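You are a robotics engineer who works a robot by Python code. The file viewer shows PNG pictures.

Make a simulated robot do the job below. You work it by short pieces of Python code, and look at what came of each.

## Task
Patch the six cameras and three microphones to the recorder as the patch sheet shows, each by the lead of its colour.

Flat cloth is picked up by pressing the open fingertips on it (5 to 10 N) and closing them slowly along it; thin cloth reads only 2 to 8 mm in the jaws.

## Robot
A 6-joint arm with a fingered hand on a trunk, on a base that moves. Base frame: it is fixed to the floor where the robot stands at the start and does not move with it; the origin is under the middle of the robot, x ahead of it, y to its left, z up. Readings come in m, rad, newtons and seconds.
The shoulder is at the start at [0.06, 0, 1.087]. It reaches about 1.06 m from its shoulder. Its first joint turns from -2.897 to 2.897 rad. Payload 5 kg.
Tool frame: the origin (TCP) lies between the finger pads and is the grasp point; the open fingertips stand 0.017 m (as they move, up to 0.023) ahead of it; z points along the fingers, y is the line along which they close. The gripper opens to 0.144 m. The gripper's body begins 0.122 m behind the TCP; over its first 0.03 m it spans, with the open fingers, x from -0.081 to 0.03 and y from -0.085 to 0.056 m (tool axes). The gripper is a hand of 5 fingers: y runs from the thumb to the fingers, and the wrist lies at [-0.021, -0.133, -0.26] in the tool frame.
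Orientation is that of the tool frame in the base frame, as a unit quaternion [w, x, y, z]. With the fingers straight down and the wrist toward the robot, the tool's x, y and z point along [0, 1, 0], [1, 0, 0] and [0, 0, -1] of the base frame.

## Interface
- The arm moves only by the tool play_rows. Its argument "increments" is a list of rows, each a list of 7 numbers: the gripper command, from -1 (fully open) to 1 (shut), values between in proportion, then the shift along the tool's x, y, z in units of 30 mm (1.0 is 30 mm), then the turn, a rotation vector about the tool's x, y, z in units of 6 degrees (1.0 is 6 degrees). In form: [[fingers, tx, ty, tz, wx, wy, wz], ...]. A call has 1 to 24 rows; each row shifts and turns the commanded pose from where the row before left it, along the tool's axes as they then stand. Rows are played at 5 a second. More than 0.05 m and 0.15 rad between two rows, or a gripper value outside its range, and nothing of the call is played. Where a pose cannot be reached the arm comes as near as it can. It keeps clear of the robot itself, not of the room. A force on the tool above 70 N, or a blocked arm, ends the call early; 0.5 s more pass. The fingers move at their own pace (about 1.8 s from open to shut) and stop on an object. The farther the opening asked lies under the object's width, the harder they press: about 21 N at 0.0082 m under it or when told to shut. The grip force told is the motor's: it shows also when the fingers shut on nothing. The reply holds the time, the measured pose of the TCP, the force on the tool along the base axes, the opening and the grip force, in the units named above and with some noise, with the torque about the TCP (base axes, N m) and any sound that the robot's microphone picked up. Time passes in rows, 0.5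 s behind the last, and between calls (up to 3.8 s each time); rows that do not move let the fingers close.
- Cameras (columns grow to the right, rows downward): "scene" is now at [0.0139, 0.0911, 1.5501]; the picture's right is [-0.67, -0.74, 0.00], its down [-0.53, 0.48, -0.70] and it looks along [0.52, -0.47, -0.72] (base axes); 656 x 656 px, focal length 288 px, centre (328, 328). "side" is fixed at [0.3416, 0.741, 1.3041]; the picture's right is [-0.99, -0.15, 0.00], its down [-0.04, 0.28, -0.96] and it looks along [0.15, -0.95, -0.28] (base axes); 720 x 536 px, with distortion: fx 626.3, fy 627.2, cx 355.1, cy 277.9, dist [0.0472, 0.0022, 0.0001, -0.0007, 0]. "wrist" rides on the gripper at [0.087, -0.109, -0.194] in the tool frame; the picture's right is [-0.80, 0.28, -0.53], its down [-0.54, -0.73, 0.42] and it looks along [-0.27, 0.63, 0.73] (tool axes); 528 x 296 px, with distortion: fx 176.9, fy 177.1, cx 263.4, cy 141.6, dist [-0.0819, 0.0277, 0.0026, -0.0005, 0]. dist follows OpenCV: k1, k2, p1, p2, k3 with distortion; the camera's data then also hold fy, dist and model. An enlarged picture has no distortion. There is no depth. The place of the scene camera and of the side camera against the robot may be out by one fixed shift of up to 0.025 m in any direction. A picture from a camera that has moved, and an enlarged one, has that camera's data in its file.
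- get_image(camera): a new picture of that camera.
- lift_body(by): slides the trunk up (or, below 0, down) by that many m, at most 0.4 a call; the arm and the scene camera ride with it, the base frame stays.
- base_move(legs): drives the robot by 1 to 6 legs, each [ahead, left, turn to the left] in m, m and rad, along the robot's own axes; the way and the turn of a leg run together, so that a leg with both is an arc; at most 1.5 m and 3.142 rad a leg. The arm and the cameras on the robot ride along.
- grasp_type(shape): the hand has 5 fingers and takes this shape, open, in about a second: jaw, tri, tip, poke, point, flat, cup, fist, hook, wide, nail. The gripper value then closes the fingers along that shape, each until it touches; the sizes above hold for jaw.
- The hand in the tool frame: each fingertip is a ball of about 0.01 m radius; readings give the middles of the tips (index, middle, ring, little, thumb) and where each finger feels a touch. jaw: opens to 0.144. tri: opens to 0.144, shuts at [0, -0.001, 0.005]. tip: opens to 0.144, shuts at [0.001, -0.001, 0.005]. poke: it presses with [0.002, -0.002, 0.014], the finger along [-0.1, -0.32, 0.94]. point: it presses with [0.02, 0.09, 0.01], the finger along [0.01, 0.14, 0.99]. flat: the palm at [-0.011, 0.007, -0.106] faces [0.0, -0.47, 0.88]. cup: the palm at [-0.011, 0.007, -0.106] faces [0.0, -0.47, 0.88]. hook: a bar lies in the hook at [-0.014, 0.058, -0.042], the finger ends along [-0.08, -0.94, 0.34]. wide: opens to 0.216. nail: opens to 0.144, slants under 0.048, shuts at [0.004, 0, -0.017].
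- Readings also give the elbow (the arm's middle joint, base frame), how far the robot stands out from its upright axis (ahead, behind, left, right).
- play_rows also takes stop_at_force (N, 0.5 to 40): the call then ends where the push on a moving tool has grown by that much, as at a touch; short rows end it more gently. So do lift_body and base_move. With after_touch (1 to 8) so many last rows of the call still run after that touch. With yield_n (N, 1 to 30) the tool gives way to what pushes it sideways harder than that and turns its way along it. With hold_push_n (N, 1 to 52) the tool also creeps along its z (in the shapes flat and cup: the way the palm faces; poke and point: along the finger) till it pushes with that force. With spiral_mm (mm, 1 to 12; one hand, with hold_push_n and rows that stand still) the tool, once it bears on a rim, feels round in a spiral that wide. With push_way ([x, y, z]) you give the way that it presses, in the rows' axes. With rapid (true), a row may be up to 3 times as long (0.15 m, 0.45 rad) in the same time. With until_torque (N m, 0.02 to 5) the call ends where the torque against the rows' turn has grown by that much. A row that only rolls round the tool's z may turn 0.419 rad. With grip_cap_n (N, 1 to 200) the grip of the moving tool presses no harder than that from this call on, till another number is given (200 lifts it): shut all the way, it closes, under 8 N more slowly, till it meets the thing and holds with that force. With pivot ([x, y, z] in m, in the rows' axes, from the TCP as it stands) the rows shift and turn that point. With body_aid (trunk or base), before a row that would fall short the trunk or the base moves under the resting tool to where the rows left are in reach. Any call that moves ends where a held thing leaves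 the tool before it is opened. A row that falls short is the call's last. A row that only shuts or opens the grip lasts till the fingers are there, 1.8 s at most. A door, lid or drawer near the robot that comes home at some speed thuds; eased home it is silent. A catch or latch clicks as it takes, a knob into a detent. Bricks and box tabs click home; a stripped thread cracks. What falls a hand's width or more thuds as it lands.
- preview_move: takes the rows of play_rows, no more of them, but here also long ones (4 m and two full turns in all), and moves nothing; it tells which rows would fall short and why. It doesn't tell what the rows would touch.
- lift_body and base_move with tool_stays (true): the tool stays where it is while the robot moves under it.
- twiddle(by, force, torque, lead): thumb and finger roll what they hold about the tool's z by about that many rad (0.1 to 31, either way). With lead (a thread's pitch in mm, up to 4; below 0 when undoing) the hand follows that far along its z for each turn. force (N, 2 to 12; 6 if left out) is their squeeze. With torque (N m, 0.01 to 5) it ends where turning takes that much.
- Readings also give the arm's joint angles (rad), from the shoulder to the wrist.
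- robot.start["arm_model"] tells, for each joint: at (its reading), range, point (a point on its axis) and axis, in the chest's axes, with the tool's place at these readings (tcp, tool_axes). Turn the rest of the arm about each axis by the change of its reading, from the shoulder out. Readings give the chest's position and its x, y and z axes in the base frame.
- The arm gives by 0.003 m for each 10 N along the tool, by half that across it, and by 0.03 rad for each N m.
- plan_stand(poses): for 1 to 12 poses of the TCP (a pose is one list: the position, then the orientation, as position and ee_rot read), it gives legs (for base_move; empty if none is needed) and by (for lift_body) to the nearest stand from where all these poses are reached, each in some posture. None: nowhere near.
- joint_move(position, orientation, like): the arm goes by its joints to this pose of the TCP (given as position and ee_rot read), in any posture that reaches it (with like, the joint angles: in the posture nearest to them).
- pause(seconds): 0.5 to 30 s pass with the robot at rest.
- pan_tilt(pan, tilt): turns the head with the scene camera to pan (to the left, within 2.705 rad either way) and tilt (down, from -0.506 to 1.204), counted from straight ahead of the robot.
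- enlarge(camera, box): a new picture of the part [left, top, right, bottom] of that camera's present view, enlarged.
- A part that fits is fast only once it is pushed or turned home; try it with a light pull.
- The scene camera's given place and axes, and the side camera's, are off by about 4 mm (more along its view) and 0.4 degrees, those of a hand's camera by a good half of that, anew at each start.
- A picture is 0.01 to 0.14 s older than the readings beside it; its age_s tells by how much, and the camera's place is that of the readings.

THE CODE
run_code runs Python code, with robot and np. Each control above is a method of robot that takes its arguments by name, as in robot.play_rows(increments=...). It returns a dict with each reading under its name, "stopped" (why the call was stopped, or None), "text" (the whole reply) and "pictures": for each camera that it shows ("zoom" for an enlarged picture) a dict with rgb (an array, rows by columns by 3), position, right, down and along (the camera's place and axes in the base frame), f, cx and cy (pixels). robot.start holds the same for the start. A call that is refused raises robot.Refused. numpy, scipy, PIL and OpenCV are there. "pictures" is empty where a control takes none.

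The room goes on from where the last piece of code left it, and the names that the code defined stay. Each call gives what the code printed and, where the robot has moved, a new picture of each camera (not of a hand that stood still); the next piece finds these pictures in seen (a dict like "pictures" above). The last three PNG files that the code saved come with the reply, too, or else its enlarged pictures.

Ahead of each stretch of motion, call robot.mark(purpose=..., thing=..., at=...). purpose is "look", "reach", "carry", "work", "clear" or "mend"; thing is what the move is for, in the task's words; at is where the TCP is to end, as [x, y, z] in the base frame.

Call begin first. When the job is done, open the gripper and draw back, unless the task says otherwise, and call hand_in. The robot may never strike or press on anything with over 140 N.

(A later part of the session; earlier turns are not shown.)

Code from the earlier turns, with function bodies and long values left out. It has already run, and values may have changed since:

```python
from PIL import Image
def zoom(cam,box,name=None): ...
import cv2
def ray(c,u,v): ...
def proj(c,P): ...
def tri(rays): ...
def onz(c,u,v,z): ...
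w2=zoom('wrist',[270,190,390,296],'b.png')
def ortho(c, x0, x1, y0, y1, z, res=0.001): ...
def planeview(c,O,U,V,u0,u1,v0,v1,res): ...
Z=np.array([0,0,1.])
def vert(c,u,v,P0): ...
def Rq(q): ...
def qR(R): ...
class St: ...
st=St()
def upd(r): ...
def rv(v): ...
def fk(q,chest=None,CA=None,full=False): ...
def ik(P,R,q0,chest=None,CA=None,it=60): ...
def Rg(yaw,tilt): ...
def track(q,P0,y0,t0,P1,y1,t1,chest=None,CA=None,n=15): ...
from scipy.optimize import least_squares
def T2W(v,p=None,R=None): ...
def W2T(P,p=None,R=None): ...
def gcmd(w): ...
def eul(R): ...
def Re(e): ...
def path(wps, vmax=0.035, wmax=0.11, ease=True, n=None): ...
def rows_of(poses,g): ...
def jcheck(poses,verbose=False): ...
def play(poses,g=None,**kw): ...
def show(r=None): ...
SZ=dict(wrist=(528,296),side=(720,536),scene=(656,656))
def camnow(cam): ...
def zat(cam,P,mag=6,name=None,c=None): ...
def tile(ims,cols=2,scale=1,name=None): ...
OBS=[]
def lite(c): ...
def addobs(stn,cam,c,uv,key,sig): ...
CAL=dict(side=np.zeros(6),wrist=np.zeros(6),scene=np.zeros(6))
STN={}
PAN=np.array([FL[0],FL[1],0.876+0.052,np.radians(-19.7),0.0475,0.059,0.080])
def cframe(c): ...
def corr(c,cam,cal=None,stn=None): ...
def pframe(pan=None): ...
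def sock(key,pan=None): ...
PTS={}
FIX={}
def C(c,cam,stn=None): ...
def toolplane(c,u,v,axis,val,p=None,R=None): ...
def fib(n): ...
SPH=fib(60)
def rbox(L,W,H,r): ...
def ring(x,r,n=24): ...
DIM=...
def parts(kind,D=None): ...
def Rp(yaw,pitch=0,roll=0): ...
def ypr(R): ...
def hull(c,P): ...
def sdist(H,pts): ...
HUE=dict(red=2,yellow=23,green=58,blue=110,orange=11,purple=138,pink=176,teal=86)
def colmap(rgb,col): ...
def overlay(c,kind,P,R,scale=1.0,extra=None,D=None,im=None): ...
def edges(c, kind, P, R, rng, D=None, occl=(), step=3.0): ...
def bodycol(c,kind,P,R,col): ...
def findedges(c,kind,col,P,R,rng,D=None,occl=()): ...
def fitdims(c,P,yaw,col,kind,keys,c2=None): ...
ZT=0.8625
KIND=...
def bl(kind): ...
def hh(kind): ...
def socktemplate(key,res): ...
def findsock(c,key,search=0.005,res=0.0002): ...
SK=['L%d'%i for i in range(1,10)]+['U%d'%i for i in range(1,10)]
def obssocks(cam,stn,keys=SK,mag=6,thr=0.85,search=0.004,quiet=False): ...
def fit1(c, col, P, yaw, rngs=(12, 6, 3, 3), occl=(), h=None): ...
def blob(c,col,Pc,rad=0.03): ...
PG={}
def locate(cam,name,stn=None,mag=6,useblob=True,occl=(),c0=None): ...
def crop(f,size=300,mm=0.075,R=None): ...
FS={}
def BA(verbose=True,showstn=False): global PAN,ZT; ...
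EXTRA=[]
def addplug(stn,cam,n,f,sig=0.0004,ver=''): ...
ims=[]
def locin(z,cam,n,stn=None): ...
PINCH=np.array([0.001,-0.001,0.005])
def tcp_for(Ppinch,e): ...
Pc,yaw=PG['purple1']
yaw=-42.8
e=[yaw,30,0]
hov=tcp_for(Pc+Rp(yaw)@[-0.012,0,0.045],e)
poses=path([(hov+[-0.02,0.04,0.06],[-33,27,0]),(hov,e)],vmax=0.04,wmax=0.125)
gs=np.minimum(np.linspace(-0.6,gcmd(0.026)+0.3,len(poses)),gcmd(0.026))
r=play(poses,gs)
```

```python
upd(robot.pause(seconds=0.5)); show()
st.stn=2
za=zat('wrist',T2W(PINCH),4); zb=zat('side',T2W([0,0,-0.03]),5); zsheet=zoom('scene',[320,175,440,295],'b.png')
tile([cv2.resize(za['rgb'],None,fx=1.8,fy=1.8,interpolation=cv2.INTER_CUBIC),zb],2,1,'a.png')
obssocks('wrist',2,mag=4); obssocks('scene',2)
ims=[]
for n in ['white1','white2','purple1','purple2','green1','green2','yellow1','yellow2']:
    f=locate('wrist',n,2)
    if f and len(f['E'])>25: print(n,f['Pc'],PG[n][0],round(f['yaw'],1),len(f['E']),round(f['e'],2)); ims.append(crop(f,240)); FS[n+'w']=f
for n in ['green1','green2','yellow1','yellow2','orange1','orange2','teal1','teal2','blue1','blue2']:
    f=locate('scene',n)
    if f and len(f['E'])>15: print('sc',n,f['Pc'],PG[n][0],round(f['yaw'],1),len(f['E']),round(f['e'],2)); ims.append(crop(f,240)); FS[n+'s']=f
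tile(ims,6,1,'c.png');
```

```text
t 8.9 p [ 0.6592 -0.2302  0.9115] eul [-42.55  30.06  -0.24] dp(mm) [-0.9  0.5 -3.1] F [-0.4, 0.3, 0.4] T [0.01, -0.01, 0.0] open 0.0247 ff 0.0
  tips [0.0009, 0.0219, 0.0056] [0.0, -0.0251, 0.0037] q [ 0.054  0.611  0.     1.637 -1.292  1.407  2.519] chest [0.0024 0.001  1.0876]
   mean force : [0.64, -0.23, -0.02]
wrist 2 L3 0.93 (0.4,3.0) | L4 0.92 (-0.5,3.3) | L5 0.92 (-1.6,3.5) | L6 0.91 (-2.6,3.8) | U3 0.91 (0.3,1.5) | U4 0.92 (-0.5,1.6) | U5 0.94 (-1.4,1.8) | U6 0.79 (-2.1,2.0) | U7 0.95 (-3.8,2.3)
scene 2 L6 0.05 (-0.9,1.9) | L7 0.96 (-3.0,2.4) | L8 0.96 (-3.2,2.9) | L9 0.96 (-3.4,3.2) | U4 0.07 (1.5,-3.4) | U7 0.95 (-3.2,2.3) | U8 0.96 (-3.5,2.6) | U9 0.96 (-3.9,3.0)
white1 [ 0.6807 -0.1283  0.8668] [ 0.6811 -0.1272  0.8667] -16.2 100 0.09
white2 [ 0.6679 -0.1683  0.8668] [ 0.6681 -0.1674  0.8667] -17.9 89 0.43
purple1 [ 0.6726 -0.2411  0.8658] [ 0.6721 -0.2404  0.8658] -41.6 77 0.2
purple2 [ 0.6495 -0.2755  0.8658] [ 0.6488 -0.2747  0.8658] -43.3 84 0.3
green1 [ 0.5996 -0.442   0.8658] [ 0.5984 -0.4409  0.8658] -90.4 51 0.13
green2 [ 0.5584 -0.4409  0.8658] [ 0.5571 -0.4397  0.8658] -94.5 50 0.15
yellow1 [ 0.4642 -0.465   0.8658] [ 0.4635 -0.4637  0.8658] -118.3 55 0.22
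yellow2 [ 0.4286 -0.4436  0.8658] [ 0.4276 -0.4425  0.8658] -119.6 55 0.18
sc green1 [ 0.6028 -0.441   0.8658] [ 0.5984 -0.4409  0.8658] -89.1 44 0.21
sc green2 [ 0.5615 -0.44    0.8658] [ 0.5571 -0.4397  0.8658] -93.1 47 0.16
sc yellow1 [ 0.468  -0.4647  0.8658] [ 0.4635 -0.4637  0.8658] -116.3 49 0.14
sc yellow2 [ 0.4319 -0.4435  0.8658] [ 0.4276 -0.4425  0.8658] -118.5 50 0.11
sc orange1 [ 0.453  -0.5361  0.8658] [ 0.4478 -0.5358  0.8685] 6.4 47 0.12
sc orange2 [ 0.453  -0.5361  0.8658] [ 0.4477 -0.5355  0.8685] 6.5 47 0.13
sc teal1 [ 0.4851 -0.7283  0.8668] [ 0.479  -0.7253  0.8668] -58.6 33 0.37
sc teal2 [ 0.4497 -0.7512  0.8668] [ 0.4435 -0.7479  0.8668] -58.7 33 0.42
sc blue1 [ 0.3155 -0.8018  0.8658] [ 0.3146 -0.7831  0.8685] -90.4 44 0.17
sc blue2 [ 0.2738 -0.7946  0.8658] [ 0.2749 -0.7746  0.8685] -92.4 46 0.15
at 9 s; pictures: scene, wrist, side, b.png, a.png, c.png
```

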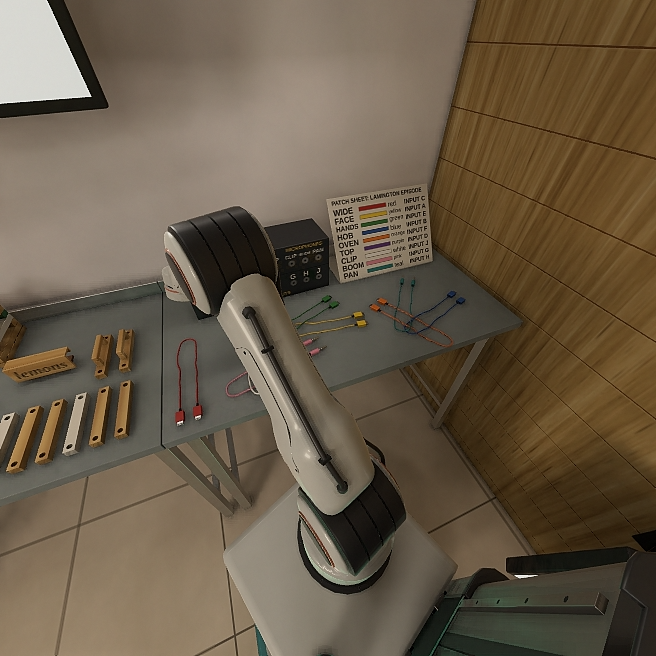

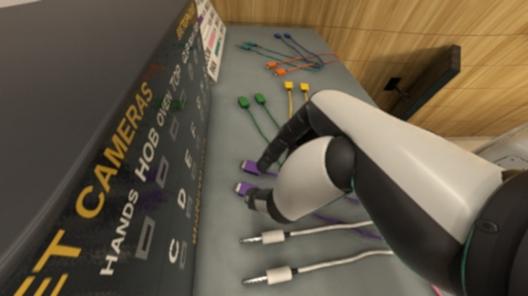

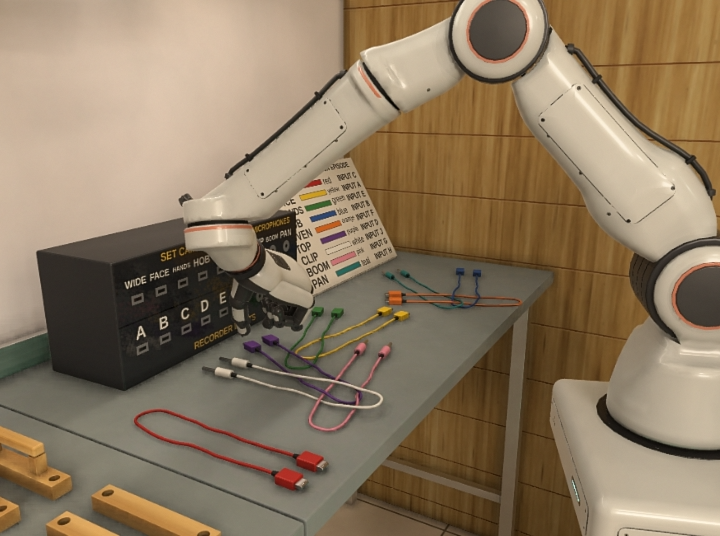

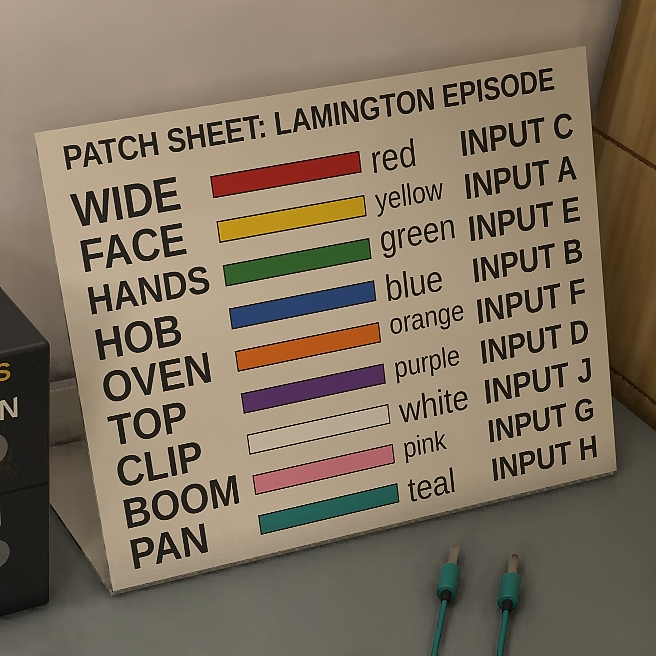

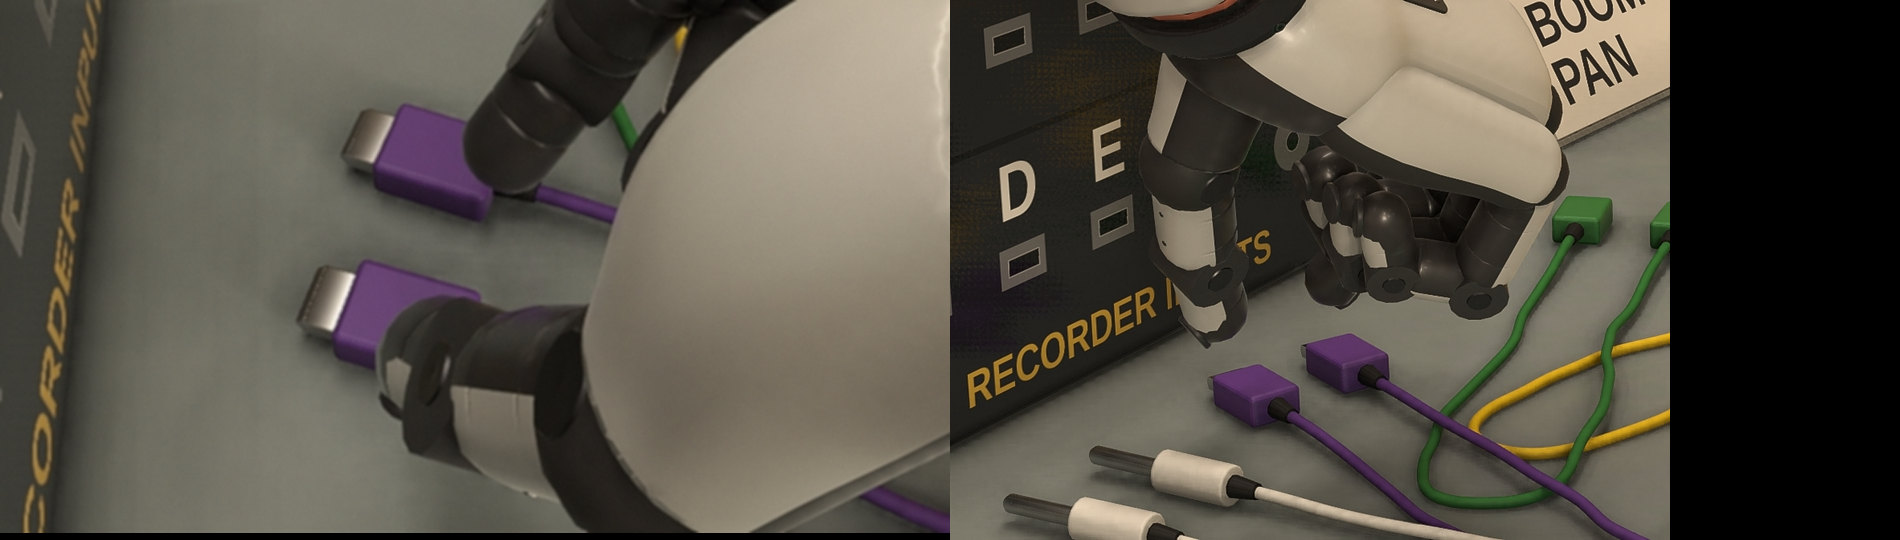

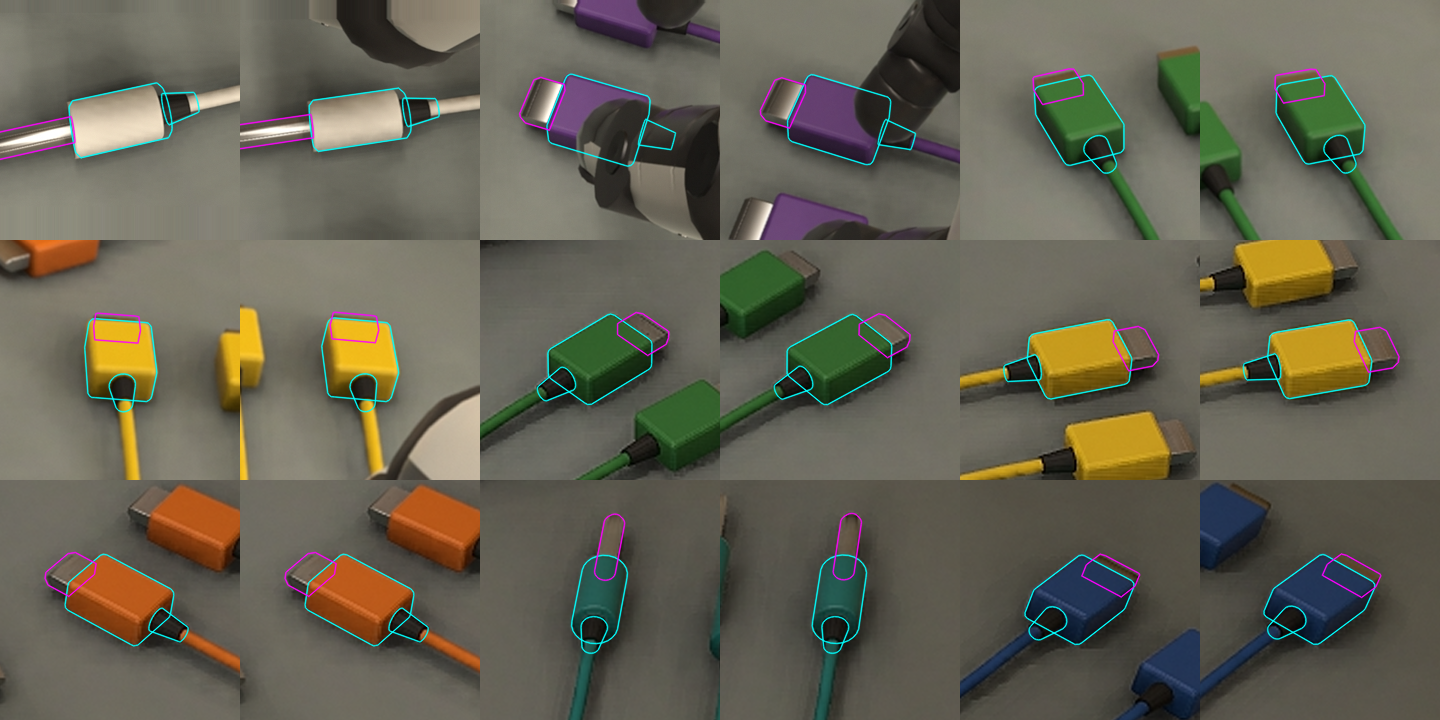

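```python
for n in ['white1','purple1','purple2','green1','green2','yellow1','yellow2']: addplug(2,'wrist',n,FS[n+'w'])
for n in ['green1','green2','yellow1','yellow2','teal1','teal2']: addplug(2,'scene',n,FS[n+'s'],0.0006)
BA(showstn=True)
for k in PTS: PG[k.split(':')[1]][0]=PTS[k].copy()
cs=C(zb,'side'); Pp=T2W(PINCH)
for n,uv,xs in [('little PIP',(530,300),(-0.068,-0.075,-0.082)),('little DIP',(443,285),(-0.06,-0.066)),('thumb IP',(272,278),(-0.010,-0.013)),('ix PIP',(342,141),(-0.005,-0.01))]:
    for x in xs:
        v=toolplane(cs,*uv,0,x); print(n,v,'height over pinch',round(T2W(v)[2]-Pp[2],4))
ca=C(za,'wrist',2)
for x in (0.011,0.013): print('thumb IP',toolplane(ca,433/1.8,368/1.8,0,x),'index DIP',toolplane(ca,543/1.8,18/1.8,0,x-0.001))
print(PG['purple1'],PG['purple2'])
```

```text
cost 12.6 n 93
side [ -6.    4.3 -13.9   0.9  -0.7  -2.9] +- [1.6 1.4 1.1 0.7 2.  1.3]
wrist [ 0.2  2.1  2.6 -2.4 -1.  -0.8] +- [0.8 0.9 1.3 1.3 1.6 2. ]
scene [ -9.2   0.1 -13.9  -1.4   3.7   5.5] +- [1.7 2.6 2.4 2.4 2.6 1.9]
PAN [ 0.7971 -0.0935  0.9147 -0.3316  0.048   0.06    0.08  ] -19.0 ZT 0.8597 +- [0.72 1.13 1.17 2.33 0.04 0.09 0.08 1.16]
 stn 0 [ 0.1  0.   0.1 -0.4 -0.7  0.1]
 stn 1 [ 0.1 -0.1 -0.5  1.2 -0.6  1.1]
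 stn 2 [-0.   0.4  0.1  0.3  0.  -1. ]
little PIP [-0.068   0.0266 -0.0557] height over pinch 0.0181
little PIP [-0.075   0.0195 -0.0654] height over pinch 0.023
little PIP [-0.082   0.0125 -0.0752] height over pinch 0.0279
little DIP [-0.06   -0.0047 -0.0647] height over pinch 0.0297
little DIP [-0.066  -0.0103 -0.0728] height over pinch 0.0338
thumb IP [-0.01   -0.0318 -0.0243] height over pinch 0.0198
thumb IP [-0.013  -0.0342 -0.0283] height over pinch 0.0217
ix PIP [-0.005  -0.0164 -0.0798] height over pinch 0.0703
ix PIP [-0.01   -0.0205 -0.0858] height over pinch 0.073
thumb IP [ 0.011  -0.035  -0.0192] index DIP [ 0.01    0.0426 -0.0104]
thumb IP [ 0.013  -0.037  -0.0239] index DIP [ 0.012   0.0386 -0.0153]
[array([ 0.672 , -0.2405,  0.8657]), np.float64(-43.10170099059665)] [array([ 0.6488, -0.2749,  0.8657]), np.float64(-45.20327074852617)]
at 9 s; pictures: none, as the robot has not moved
```

```python
def comp(P,R):
    # commanded pose that should give the wanted real pose
    return np.array(P)+(st.cp-st.p), eul(st.cR@st.R.T@R)
def near(e,ref):
    e=np.array(e,float); e[0]+=360*np.round((ref-e[0])/360); return e
def line(dP,n,R=None):
    return [(st.cp+np.array(dP)*(i+1)/n,st.cR if R is None else R) for i in range(n)]
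Pc=PG['purple1'][0]; yaw=-42.5; e=[yaw,30,0]; Rw=Re(e)
pin=Pc+Rp(yaw)@[-0.003,0.0014,0]; pin[2]=ZT+0.0105
tgt=pin-Rw@np.array([0.0005,0,0.005])
P1,e1=comp(tgt+Z*0.020,Rw); P2,_=comp(tgt+Z*0.004,Rw)
poses=path([(P1,e1),(P2,e1)],vmax=0.010)
r=play(poses); show()
print('want',tgt+Z*0.004)
zb=zat('side',T2W([0,0,-0.01]),6); za=zat('wrist',T2W(PINCH),6)
tile([cv2.resize(za['rgb'],None,fx=1.8,fy=1.8,interpolation=cv2.INTER_CUBIC),zb],2,1,'a.png');
```

```text
t 10.4 p [ 0.6699 -0.237   0.8824] eul [-42.83  30.16   0.26] dp(mm) [ 0.4 -1.1  1. ] F [0.0, -0.3, 0.3] T [0.0, 0.04, 0.02] open 0.0248 ff 0.0
  tips [0.0009, 0.0219, 0.0056] [-0.0006, -0.0244, 0.0033] q [ 0.066  0.684  0.     1.6   -1.288  1.361  2.56 ] chest [0.0024 0.001  1.0876]
   joints allow a turn about the tool's z of : [1.396, -1.745]
want [ 0.6686 -0.2355  0.8783]
at 10 s; pictures: scene, wrist, side, a.png
```

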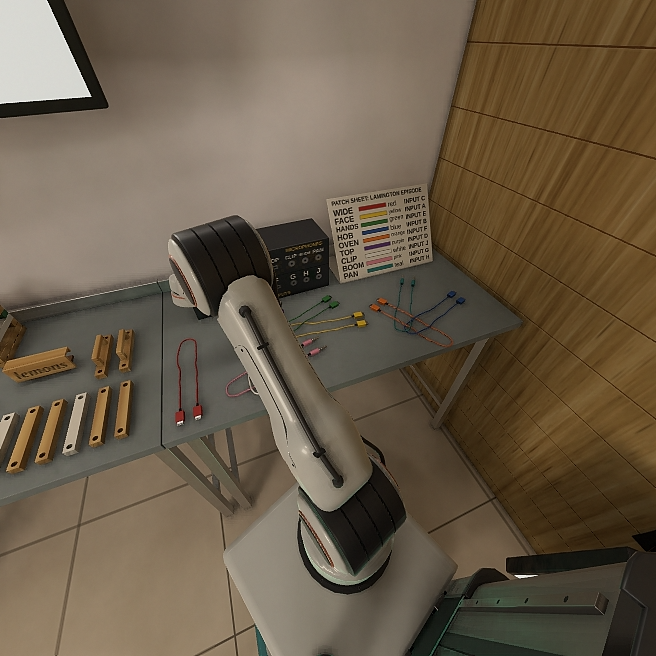

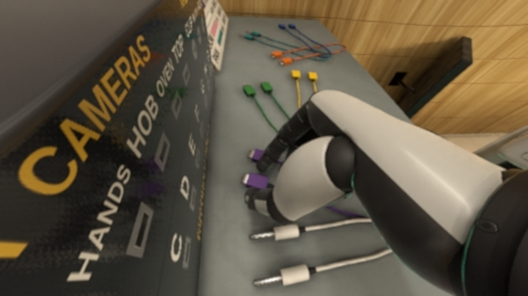

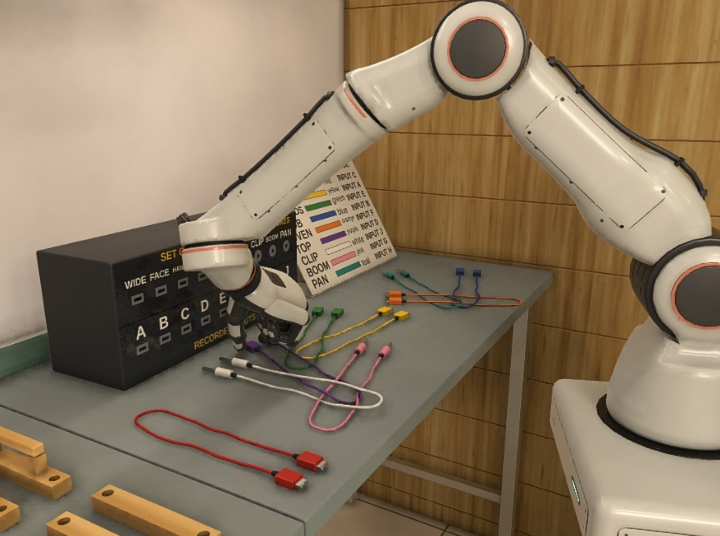

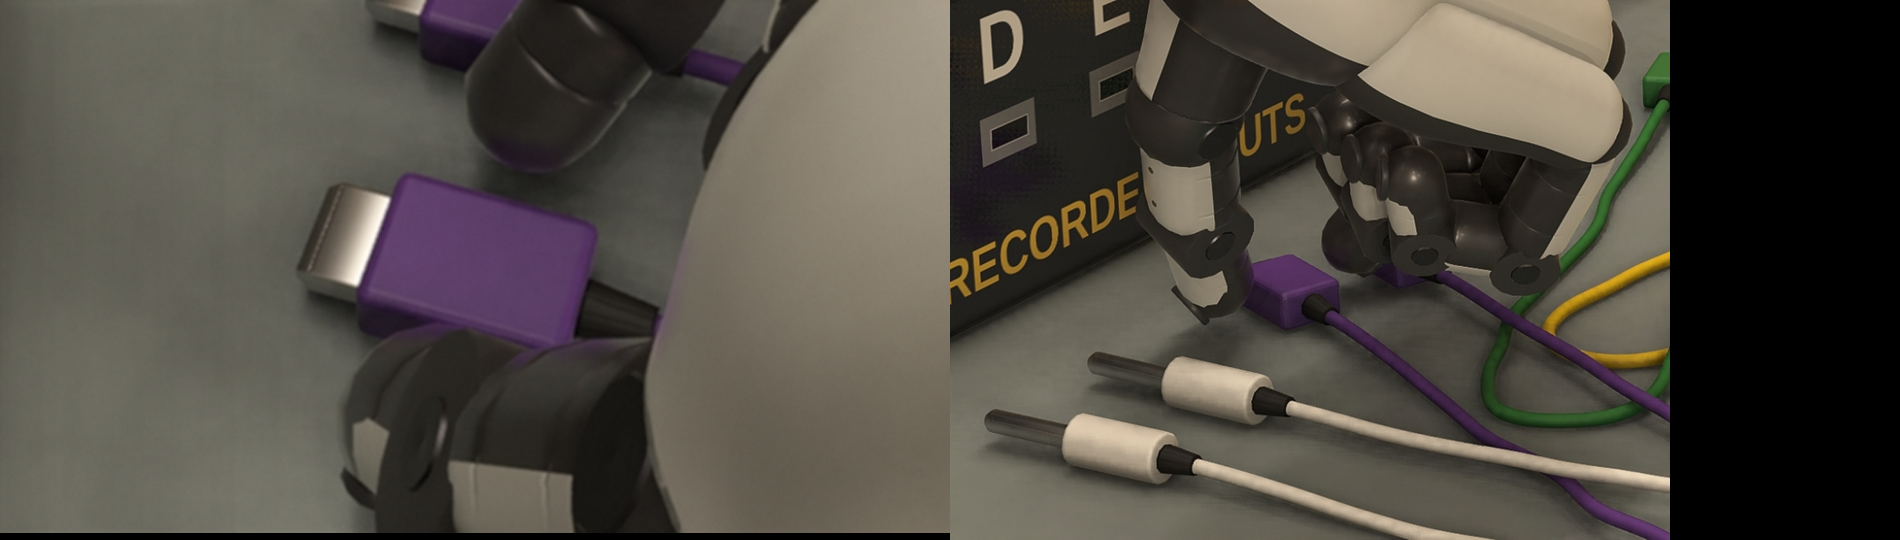

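```python
d=tgt-st.p
poses=line([d[0],d[1],-0.004],2)
last=poses[-1][0]
poses+=[(last-Z*0.001*(i+1),st.cR) for i in range(9)]
r=play(poses,stop_at_force=3); print(r['text']); show()
```

```text
STOPPED: stopped in row 4: the force on the tool changed by as much as was asked; the commanded pose now lies on the row's line, as far along as the tool got
t: 11.6
position: [0.668, -0.2341, 0.879]
ee_rot: [0.092, 0.899, -0.352, 0.243]
ft_force: [-0.4, 1.2, 0.9]
ft_torque: [0.01, -0.06, -0.02]
opening: 0.025
finger_force: 0.3
shape: tip
fingertips: [[0.0009, 0.0219, 0.0056], [-0.012, -0.0051, -0.0663], [-0.0348, -0.0099, -0.0793], [-0.0514, -0.0122, -0.0884], [0.0, -0.0254, 0.0036]]
touch: [-, -, -, -, [-0.0081, -0.0272, 0.0171]]
joint angles: [0.063, 0.684, 0.0, 1.609, -1.288, 1.356, 2.571]
elbow: [0.314, -0.0158, 1.3356]
joints allow a turn about the tool's z of: [1.222, -1.745]
trunk travel left (down, up): [-0.496, 0.094]
robot x, y, heading: [0.0026, 0.001, 0.004]
stands out: [0.747, 0.319, 0.319, 0.319]
chest position: [0.0024, 0.0011, 1.0875]
chest axes: [[1.0, 0.0, -0.0014], [0.0, 1.0, -0.0001], [0.0014, 0.0001, 1.0]]
head pan, tilt: [-0.733, 0.798]
stopped in row 4: the force on the tool changed by as much as was asked; the commanded pose now lies on the row's line, as far along as the tool got
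t 11.6 p [ 0.668  -0.2341  0.879 ] eul [-42.87  30.12   0.37] dp(mm) [0. 0. 0.] F [-0.4, 1.2, 0.9] T [0.01, -0.06, -0.02] open 0.025 ff 0.3
  tips [0.0009, 0.0219, 0.0056] [0.0, -0.0254, 0.0036] q [ 0.063  0.684  0.     1.609 -1.288  1.356  2.571] chest [0.0024 0.0011 1.0875]
   touch : [None, None, None, None, [-0.0081, -0.0272, 0.0171]]
   joints allow a turn about the tool's z of : [1.222, -1.745]
   stopped in row 4 : the force on the tool changed by as much as was asked; the commanded pose now lies on the row's line, as far along as the tool got
at 12 s; pictures: scene, wrist, side
```

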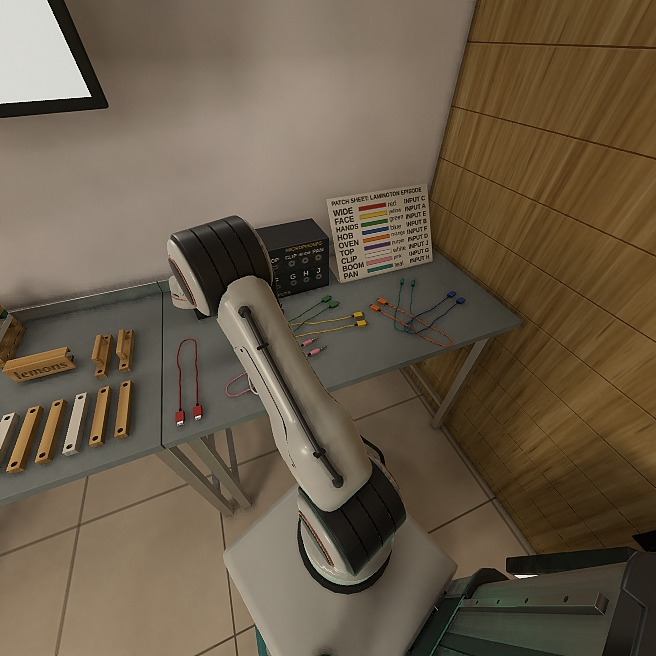

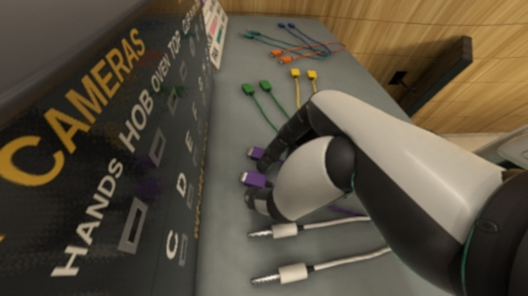

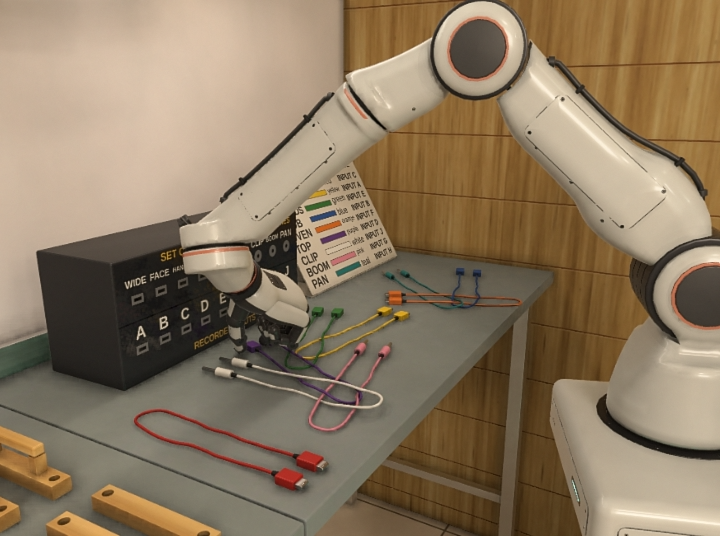

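```python
EXTRA.append(lambda pan,zt:[(zt-0.8601)/0.0003])
dy=st.R[:,1]*0.002-Z*0.0007
poses=line(dy,1); poses+=[poses[-1]]*3
r=play(poses,[st.g,1,1,1]); show()
def look(name='a.png',mag=6):
    global za,zb
    zb=zat('side',T2W([0,0,0.0]),6); za=zat('wrist',T2W([0.003,0,0.01]),mag)
    tile([cv2.resize(za['rgb'],None,fx=1.8,fy=1.8,interpolation=cv2.INTER_CUBIC),zb],2,1,None)
    A=cv2.resize(za['rgb'],(963,540),interpolation=cv2.INTER_CUBIC)
    Image.fromarray(np.concatenate([A,zb['rgb']],1)).save(name)
look()
```

```text
t 13.5 p [ 0.6655 -0.2348  0.8784] eul [-42.83  30.16   0.26] dp(mm) [-1.1  0.8  0.1] F [0.8, 0.5, 0.8] T [0.01, 0.01, -0.01] open 0.0143 ff 9.4
  tips [0.0014, 0.017, 0.0057] [-0.0003, -0.0188, 0.0046] q [ 0.065  0.682  0.     1.613 -1.288  1.354  2.571] chest [0.0024 0.0011 1.0876]
   mean force : [0.35, 0.66, 1.04]
   touch : [[0.0001, 0.0104, 0.0065], None, None, None, [-0.0008, -0.0104, 0.0069]]
   joints allow a turn about the tool's z of : [1.222, -1.745]
at 13 s; pictures: scene, wrist, side, a.png
```

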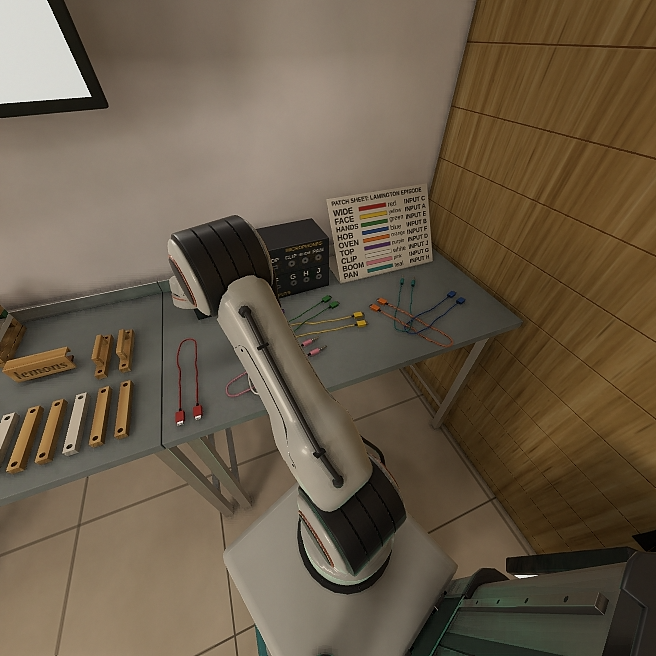

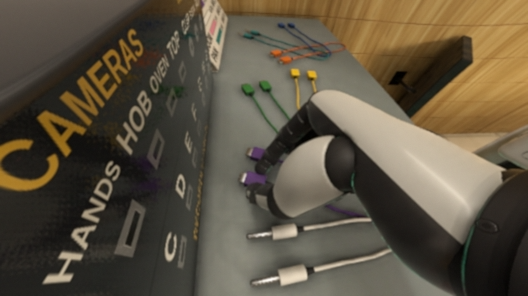

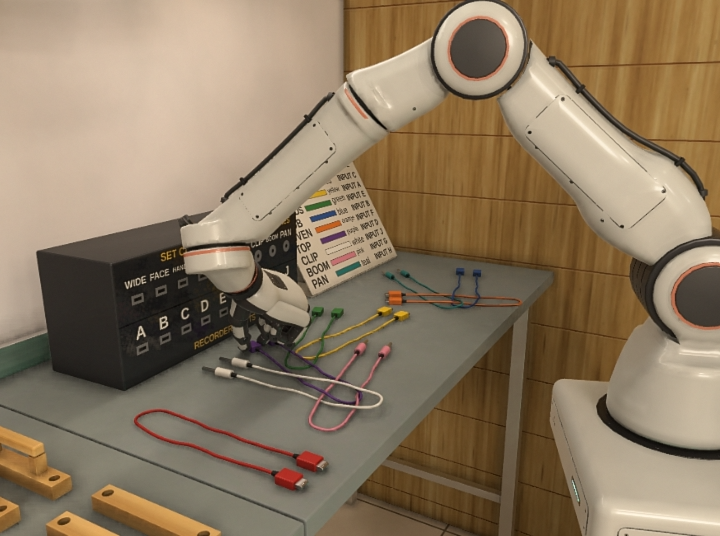

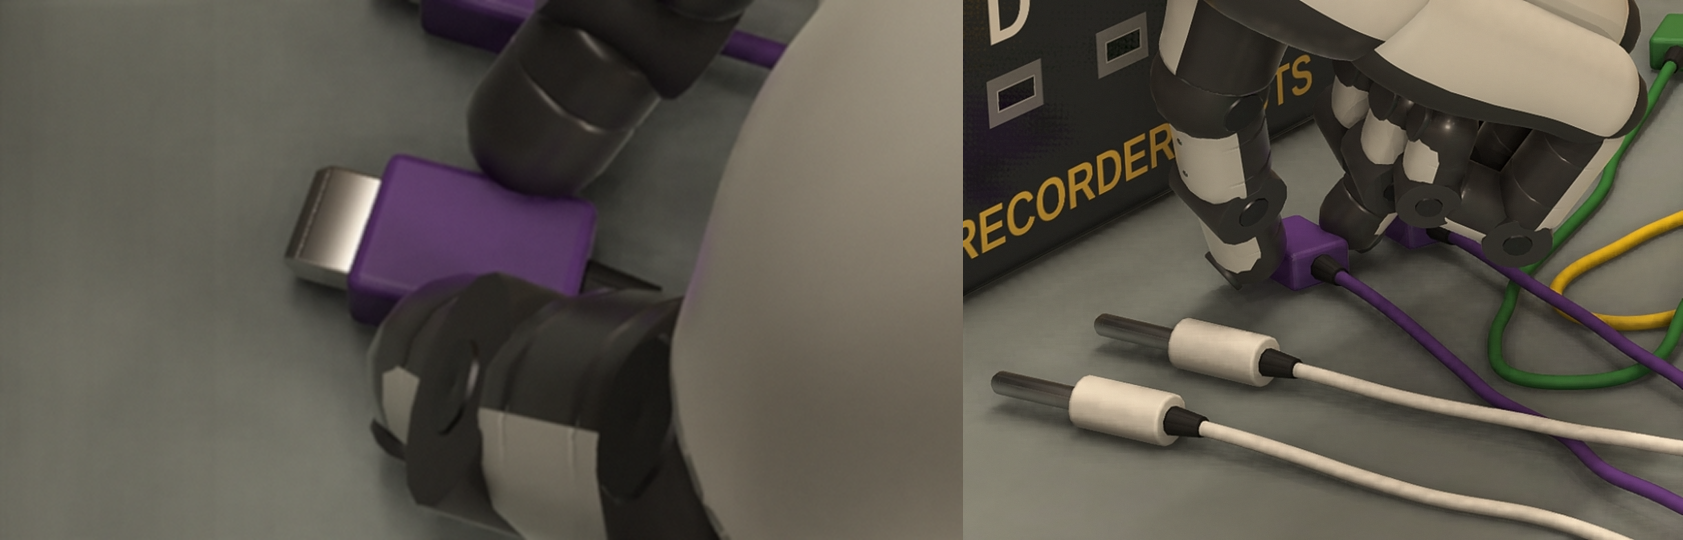

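```python
def capsule(a,b,ra,rb=None):
    rb=ra if rb is None else rb
    return np.r_[np.array(a)+SPH*ra,np.array(b)+SPH*rb]
def fingers():
    ti=np.array(st.r['fingertips'][0]);tt=np.array(st.r['fingertips'][4])
    thIP=tt+[0,-0.013,-0.028]; ixD=ti+[0,0.014,-0.017]
    th=[capsule(tt,thIP,0.012,0.0165),capsule(thIP,[0.002,-0.04,-0.07],0.0165,0.015),capsule([0.002,-0.04,-0.075],[0.008,-0.045,-0.12],0.019,0.024)]
    ix=[capsule(ti,ixD,0.0102,0.012)]
    rest=[capsule([-0.013,-0.005,-0.066],[-0.014,0.012,-0.043],0.012),capsule([-0.014,0.012,-0.043],[-0.014,0.05,-0.045],0.013),capsule([-0.037,0,-0.057],[-0.037,0.04,-0.055],0.013),capsule([-0.057,-0.008,-0.068],[-0.066,0.022,-0.062],0.013)]
    return [T2W(x) for x in th],[T2W(x) for x in ix],[T2W(x) for x in rest]
def fit6(col,P,R,views,rngs=(12,7,4,3),prior=(0.004,8),ycon=True):
    kind=KIND[col]; body=parts(kind)['body']; P0,R0=P.copy(),R.copy(); x=np.zeros(6); L=bl(kind)
    piv=np.array([-L*0.6,0,0])
    def pose(x):
        R=R0@rv(x[3:]); return P0+R0@piv+x[:3]-R@piv,R
    tc=st.r.get('touch')
    for rng in rngs:
        P,R=pose(x); Es=[findedges(c,kind,col,P,R,rng,None,oc) for c,oc in views]
        ws=[((P-c['position'])@c['along'])/c['f']/0.00015 for c,oc in views]
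        def res(x):
            P,R=pose(x); out=[sdist(hull(c,P+body@R.T),E)*w for (c,oc),E,w in zip(views,Es,ws) if len(E)]
            out.append(x[:3]/prior[0]); out.append(x[3:]/np.radians(prior[1]))
            if kind=='jack': out.append([x[3]*100])
            return np.concatenate(out)
        s=least_squares(res,x,x_scale=[.001]*3+[.03]*3,loss='cauchy',f_scale=max(1.0,rng/3)); x=s.x
    P,R=pose(x); return P,R,Es,np.median(np.abs(s.fun))*0.15
class Held: pass
hd=Held()
def held_world(): return T2W(hd.p),st.R@hd.R
def measure(name='a.png',useside=True,rngs=(12,7,4,3),store=True,usescene=False,prior=(0.004,8),init=None,wmag=6):
    P,R=held_world() if init is None else init; kind=KIND[hd.col]; mid=P+R@[(-0.005 if kind=='hdmi' else 0.0),0,0]
    th,ix,rest=fingers()
    zw_=zat('wrist',mid,wmag); zs_=zat('side',mid,6); cw=C(zw_,'wrist'); cs=C(zs_,'side')
    def front(c,Qs): return [Q for Q in Qs if np.linalg.norm(Q.mean(0)-c['position'])<np.linalg.norm(P+R@[-0.015,0,0]-c['position'])+0.012]
    views=[(cw,th+ix)]
    if useside: views.append((cs,front(cs,th+ix+rest)))
    if usescene:
        cc=C(zat('scene',mid,6),'scene'); views.append((cc,front(cc,th+ix+rest)))
    P,R,Es,e=fit6(hd.col,P,R,views,rngs,prior)
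    if store: hd.p=W2T(P); hd.R=st.R.T@R
    ims=[]
    for k,c in enumerate([cw,cs]+([cc] if usescene else [])):
        ppm=c['f']/((mid-c['position'])@c['along']); sc=(9500 if not usescene else 7000)/ppm
        E=Es[k] if (useside or k==0) else (Es[-1] if k==2 else None)
        im=overlay(c,kind,P,R,sc,E); uv=(proj(c,mid)+.5)*sc-.5
        ims.append(cv2.getRectSubPix(im,(760 if not usescene else 560,560),(float(round(uv[0]))+.5,float(round(uv[1]))+.5)))
    tile(ims,3,1,None); Image.fromarray(np.concatenate(ims,1)).save(name)
    print('plug in tool',(W2T(P)*1000).round(1),'ypr in Rg frame',ypr((Re([0,TILT,0])@st.R.T@R)).round(1),'world ypr',ypr(R).round(1),'pts',[len(E) for E in Es],'err mm',round(e,2))
    hd.last=(P,R,cw,cs)
    return P,R
TILT=30
hd.col='purple'; R=Rp(-42.5); P=PG['purple1'][0]+R@[0.014,0,0]; hd.p=W2T(P); hd.R=st.R.T@R
P,R=measure(); print(P)
```

```text
plug in tool [14.   0.1 22.7] ypr in Rg frame [3.3 1.  2.8] world ypr [-39.4   1.2   3. ] pts [57, 32] err mm 0.07
[ 0.6828 -0.2508  0.8658]
at 13 s; pictures: a.png
```

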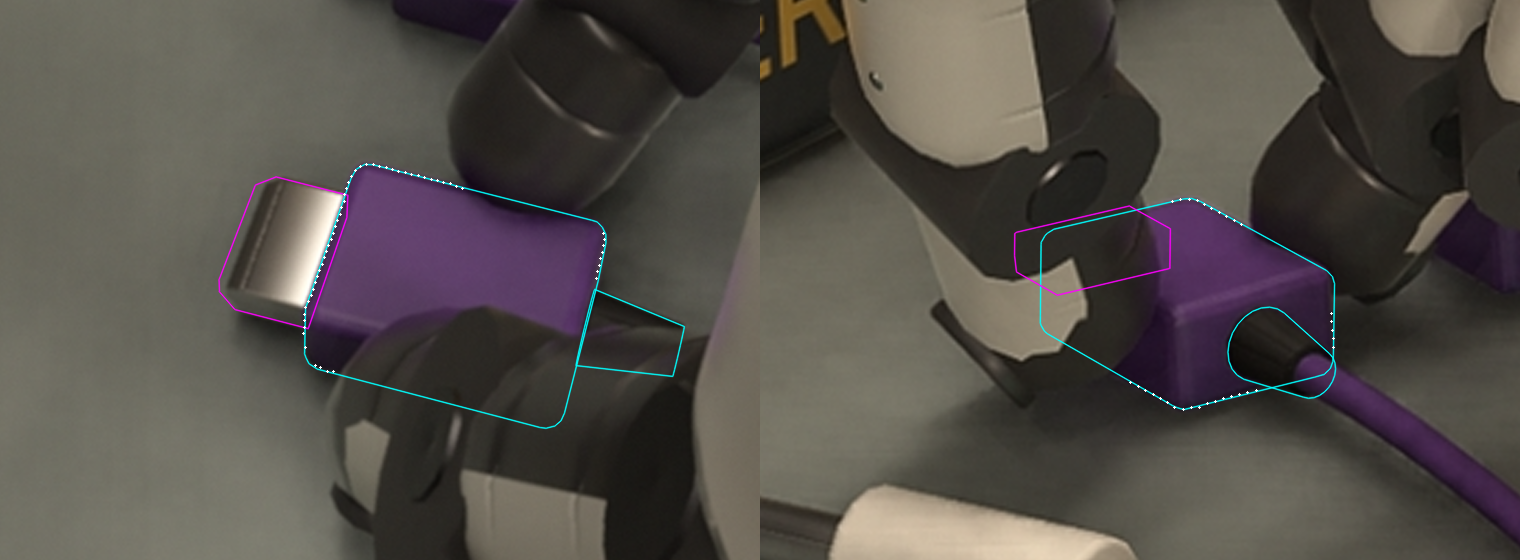

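```python
def tipl(kind): return DIM['tL'] if kind=='hdmi' else DIM['pL']
def tool_for(key,gap,off=(0,0),pitch=0,yaw=0,roll=0):
    # gap: from the plug's tip to the panel (negative: inside)
    kind=KIND[hd.col]; u,n=pframe(); Rw=Rp(np.degrees(PAN[3])+yaw,pitch,roll)
    Rt=Rw@hd.R.T
    if kind=='jack':   # keep the hand level: roll about the pin is free
        best=min(np.arange(-30,30.1,0.5),key=lambda a:abs(eul(Rw@rv([np.radians(a),0,0])@hd.R.T)[2]-roll)); Rw=Rw@rv([np.radians(best),0,0]); Rt=Rw@hd.R.T
    tip=sock(key)-n*gap+u*off[0]+Z*off[1]; P=tip-Rw@[tipl(kind),0,0]
    return P-Rt@hd.p,Rt
def rel(key,P=None,R=None):
    if P is None: P,R=held_world()
    u,n=pframe(); tip=P+R@[tipl(KIND[hd.col]),0,0]-sock(key); e=ypr(R)
    print('tip vs %s: right %.1f up %.1f gap %.1f mm | yaw %.1f pitch %.1f roll %.1f'%(key,tip@u*1000,tip[2]*1000,-tip@n*1000,e[0]-np.degrees(PAN[3]),e[1],e[2]))
    return np.array([tip@u,tip[2],-tip@n])
Pt,Rt=tool_for('L4',0.012)
robot.mark(purpose='carry',thing='purple lead to input D',at=list(tool_for('L4',-0.010)[0]))
e0=eul(st.cR); u_,n_=pframe()
poses=path([(st.cp+Z*0.02,e0),(Pt-n_*0.018,eul(Rt)),(Pt,eul(Rt))],vmax=0.012,wmax=0.06); print(jcheck(poses))
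r=play(poses); show()
P,R=measure(); rel('L4');
```

```text
{'n': 13, 'maxstep': np.float64(0.037), 'err': np.float64(0.0001), 'q': array([ 0.0439,  0.5655,  0.    ,  1.684 , -1.3686,  1.1791,  2.4052])}
t 16.4 p [ 0.7081 -0.2133  0.9265] eul [-20.58  28.86  -3.31] dp(mm) [-0.  -0.2 -1.2] F [-0.1, 0.1, -0.9] T [0.0, -0.02, 0.01] open 0.0143 ff 9.6
  tips [0.0014, 0.017, 0.0057] [0.0014, -0.0189, 0.0044] q [ 0.047  0.567  0.     1.681 -1.367  1.176  2.4  ] chest [0.0024 0.001  1.0876]
   touch : [[-0.0003, 0.0097, 0.0082], None, None, None, [-0.0012, -0.0111, 0.007]]
   joints allow a turn about the tool's z of : [1.92, -1.396]
plug in tool [12.6  1.  23.6] ypr in Rg frame [ 2.3 -0.5  3.4] world ypr [-20.   -1.7   0.6] pts [60, 24] err mm 0.06
tip vs L4: right 1.3 up -3.1 gap 12.9 mm | yaw -1.0 pitch -1.7 roll 0.6
at 16 s; pictures: scene, wrist, side, a.png
```

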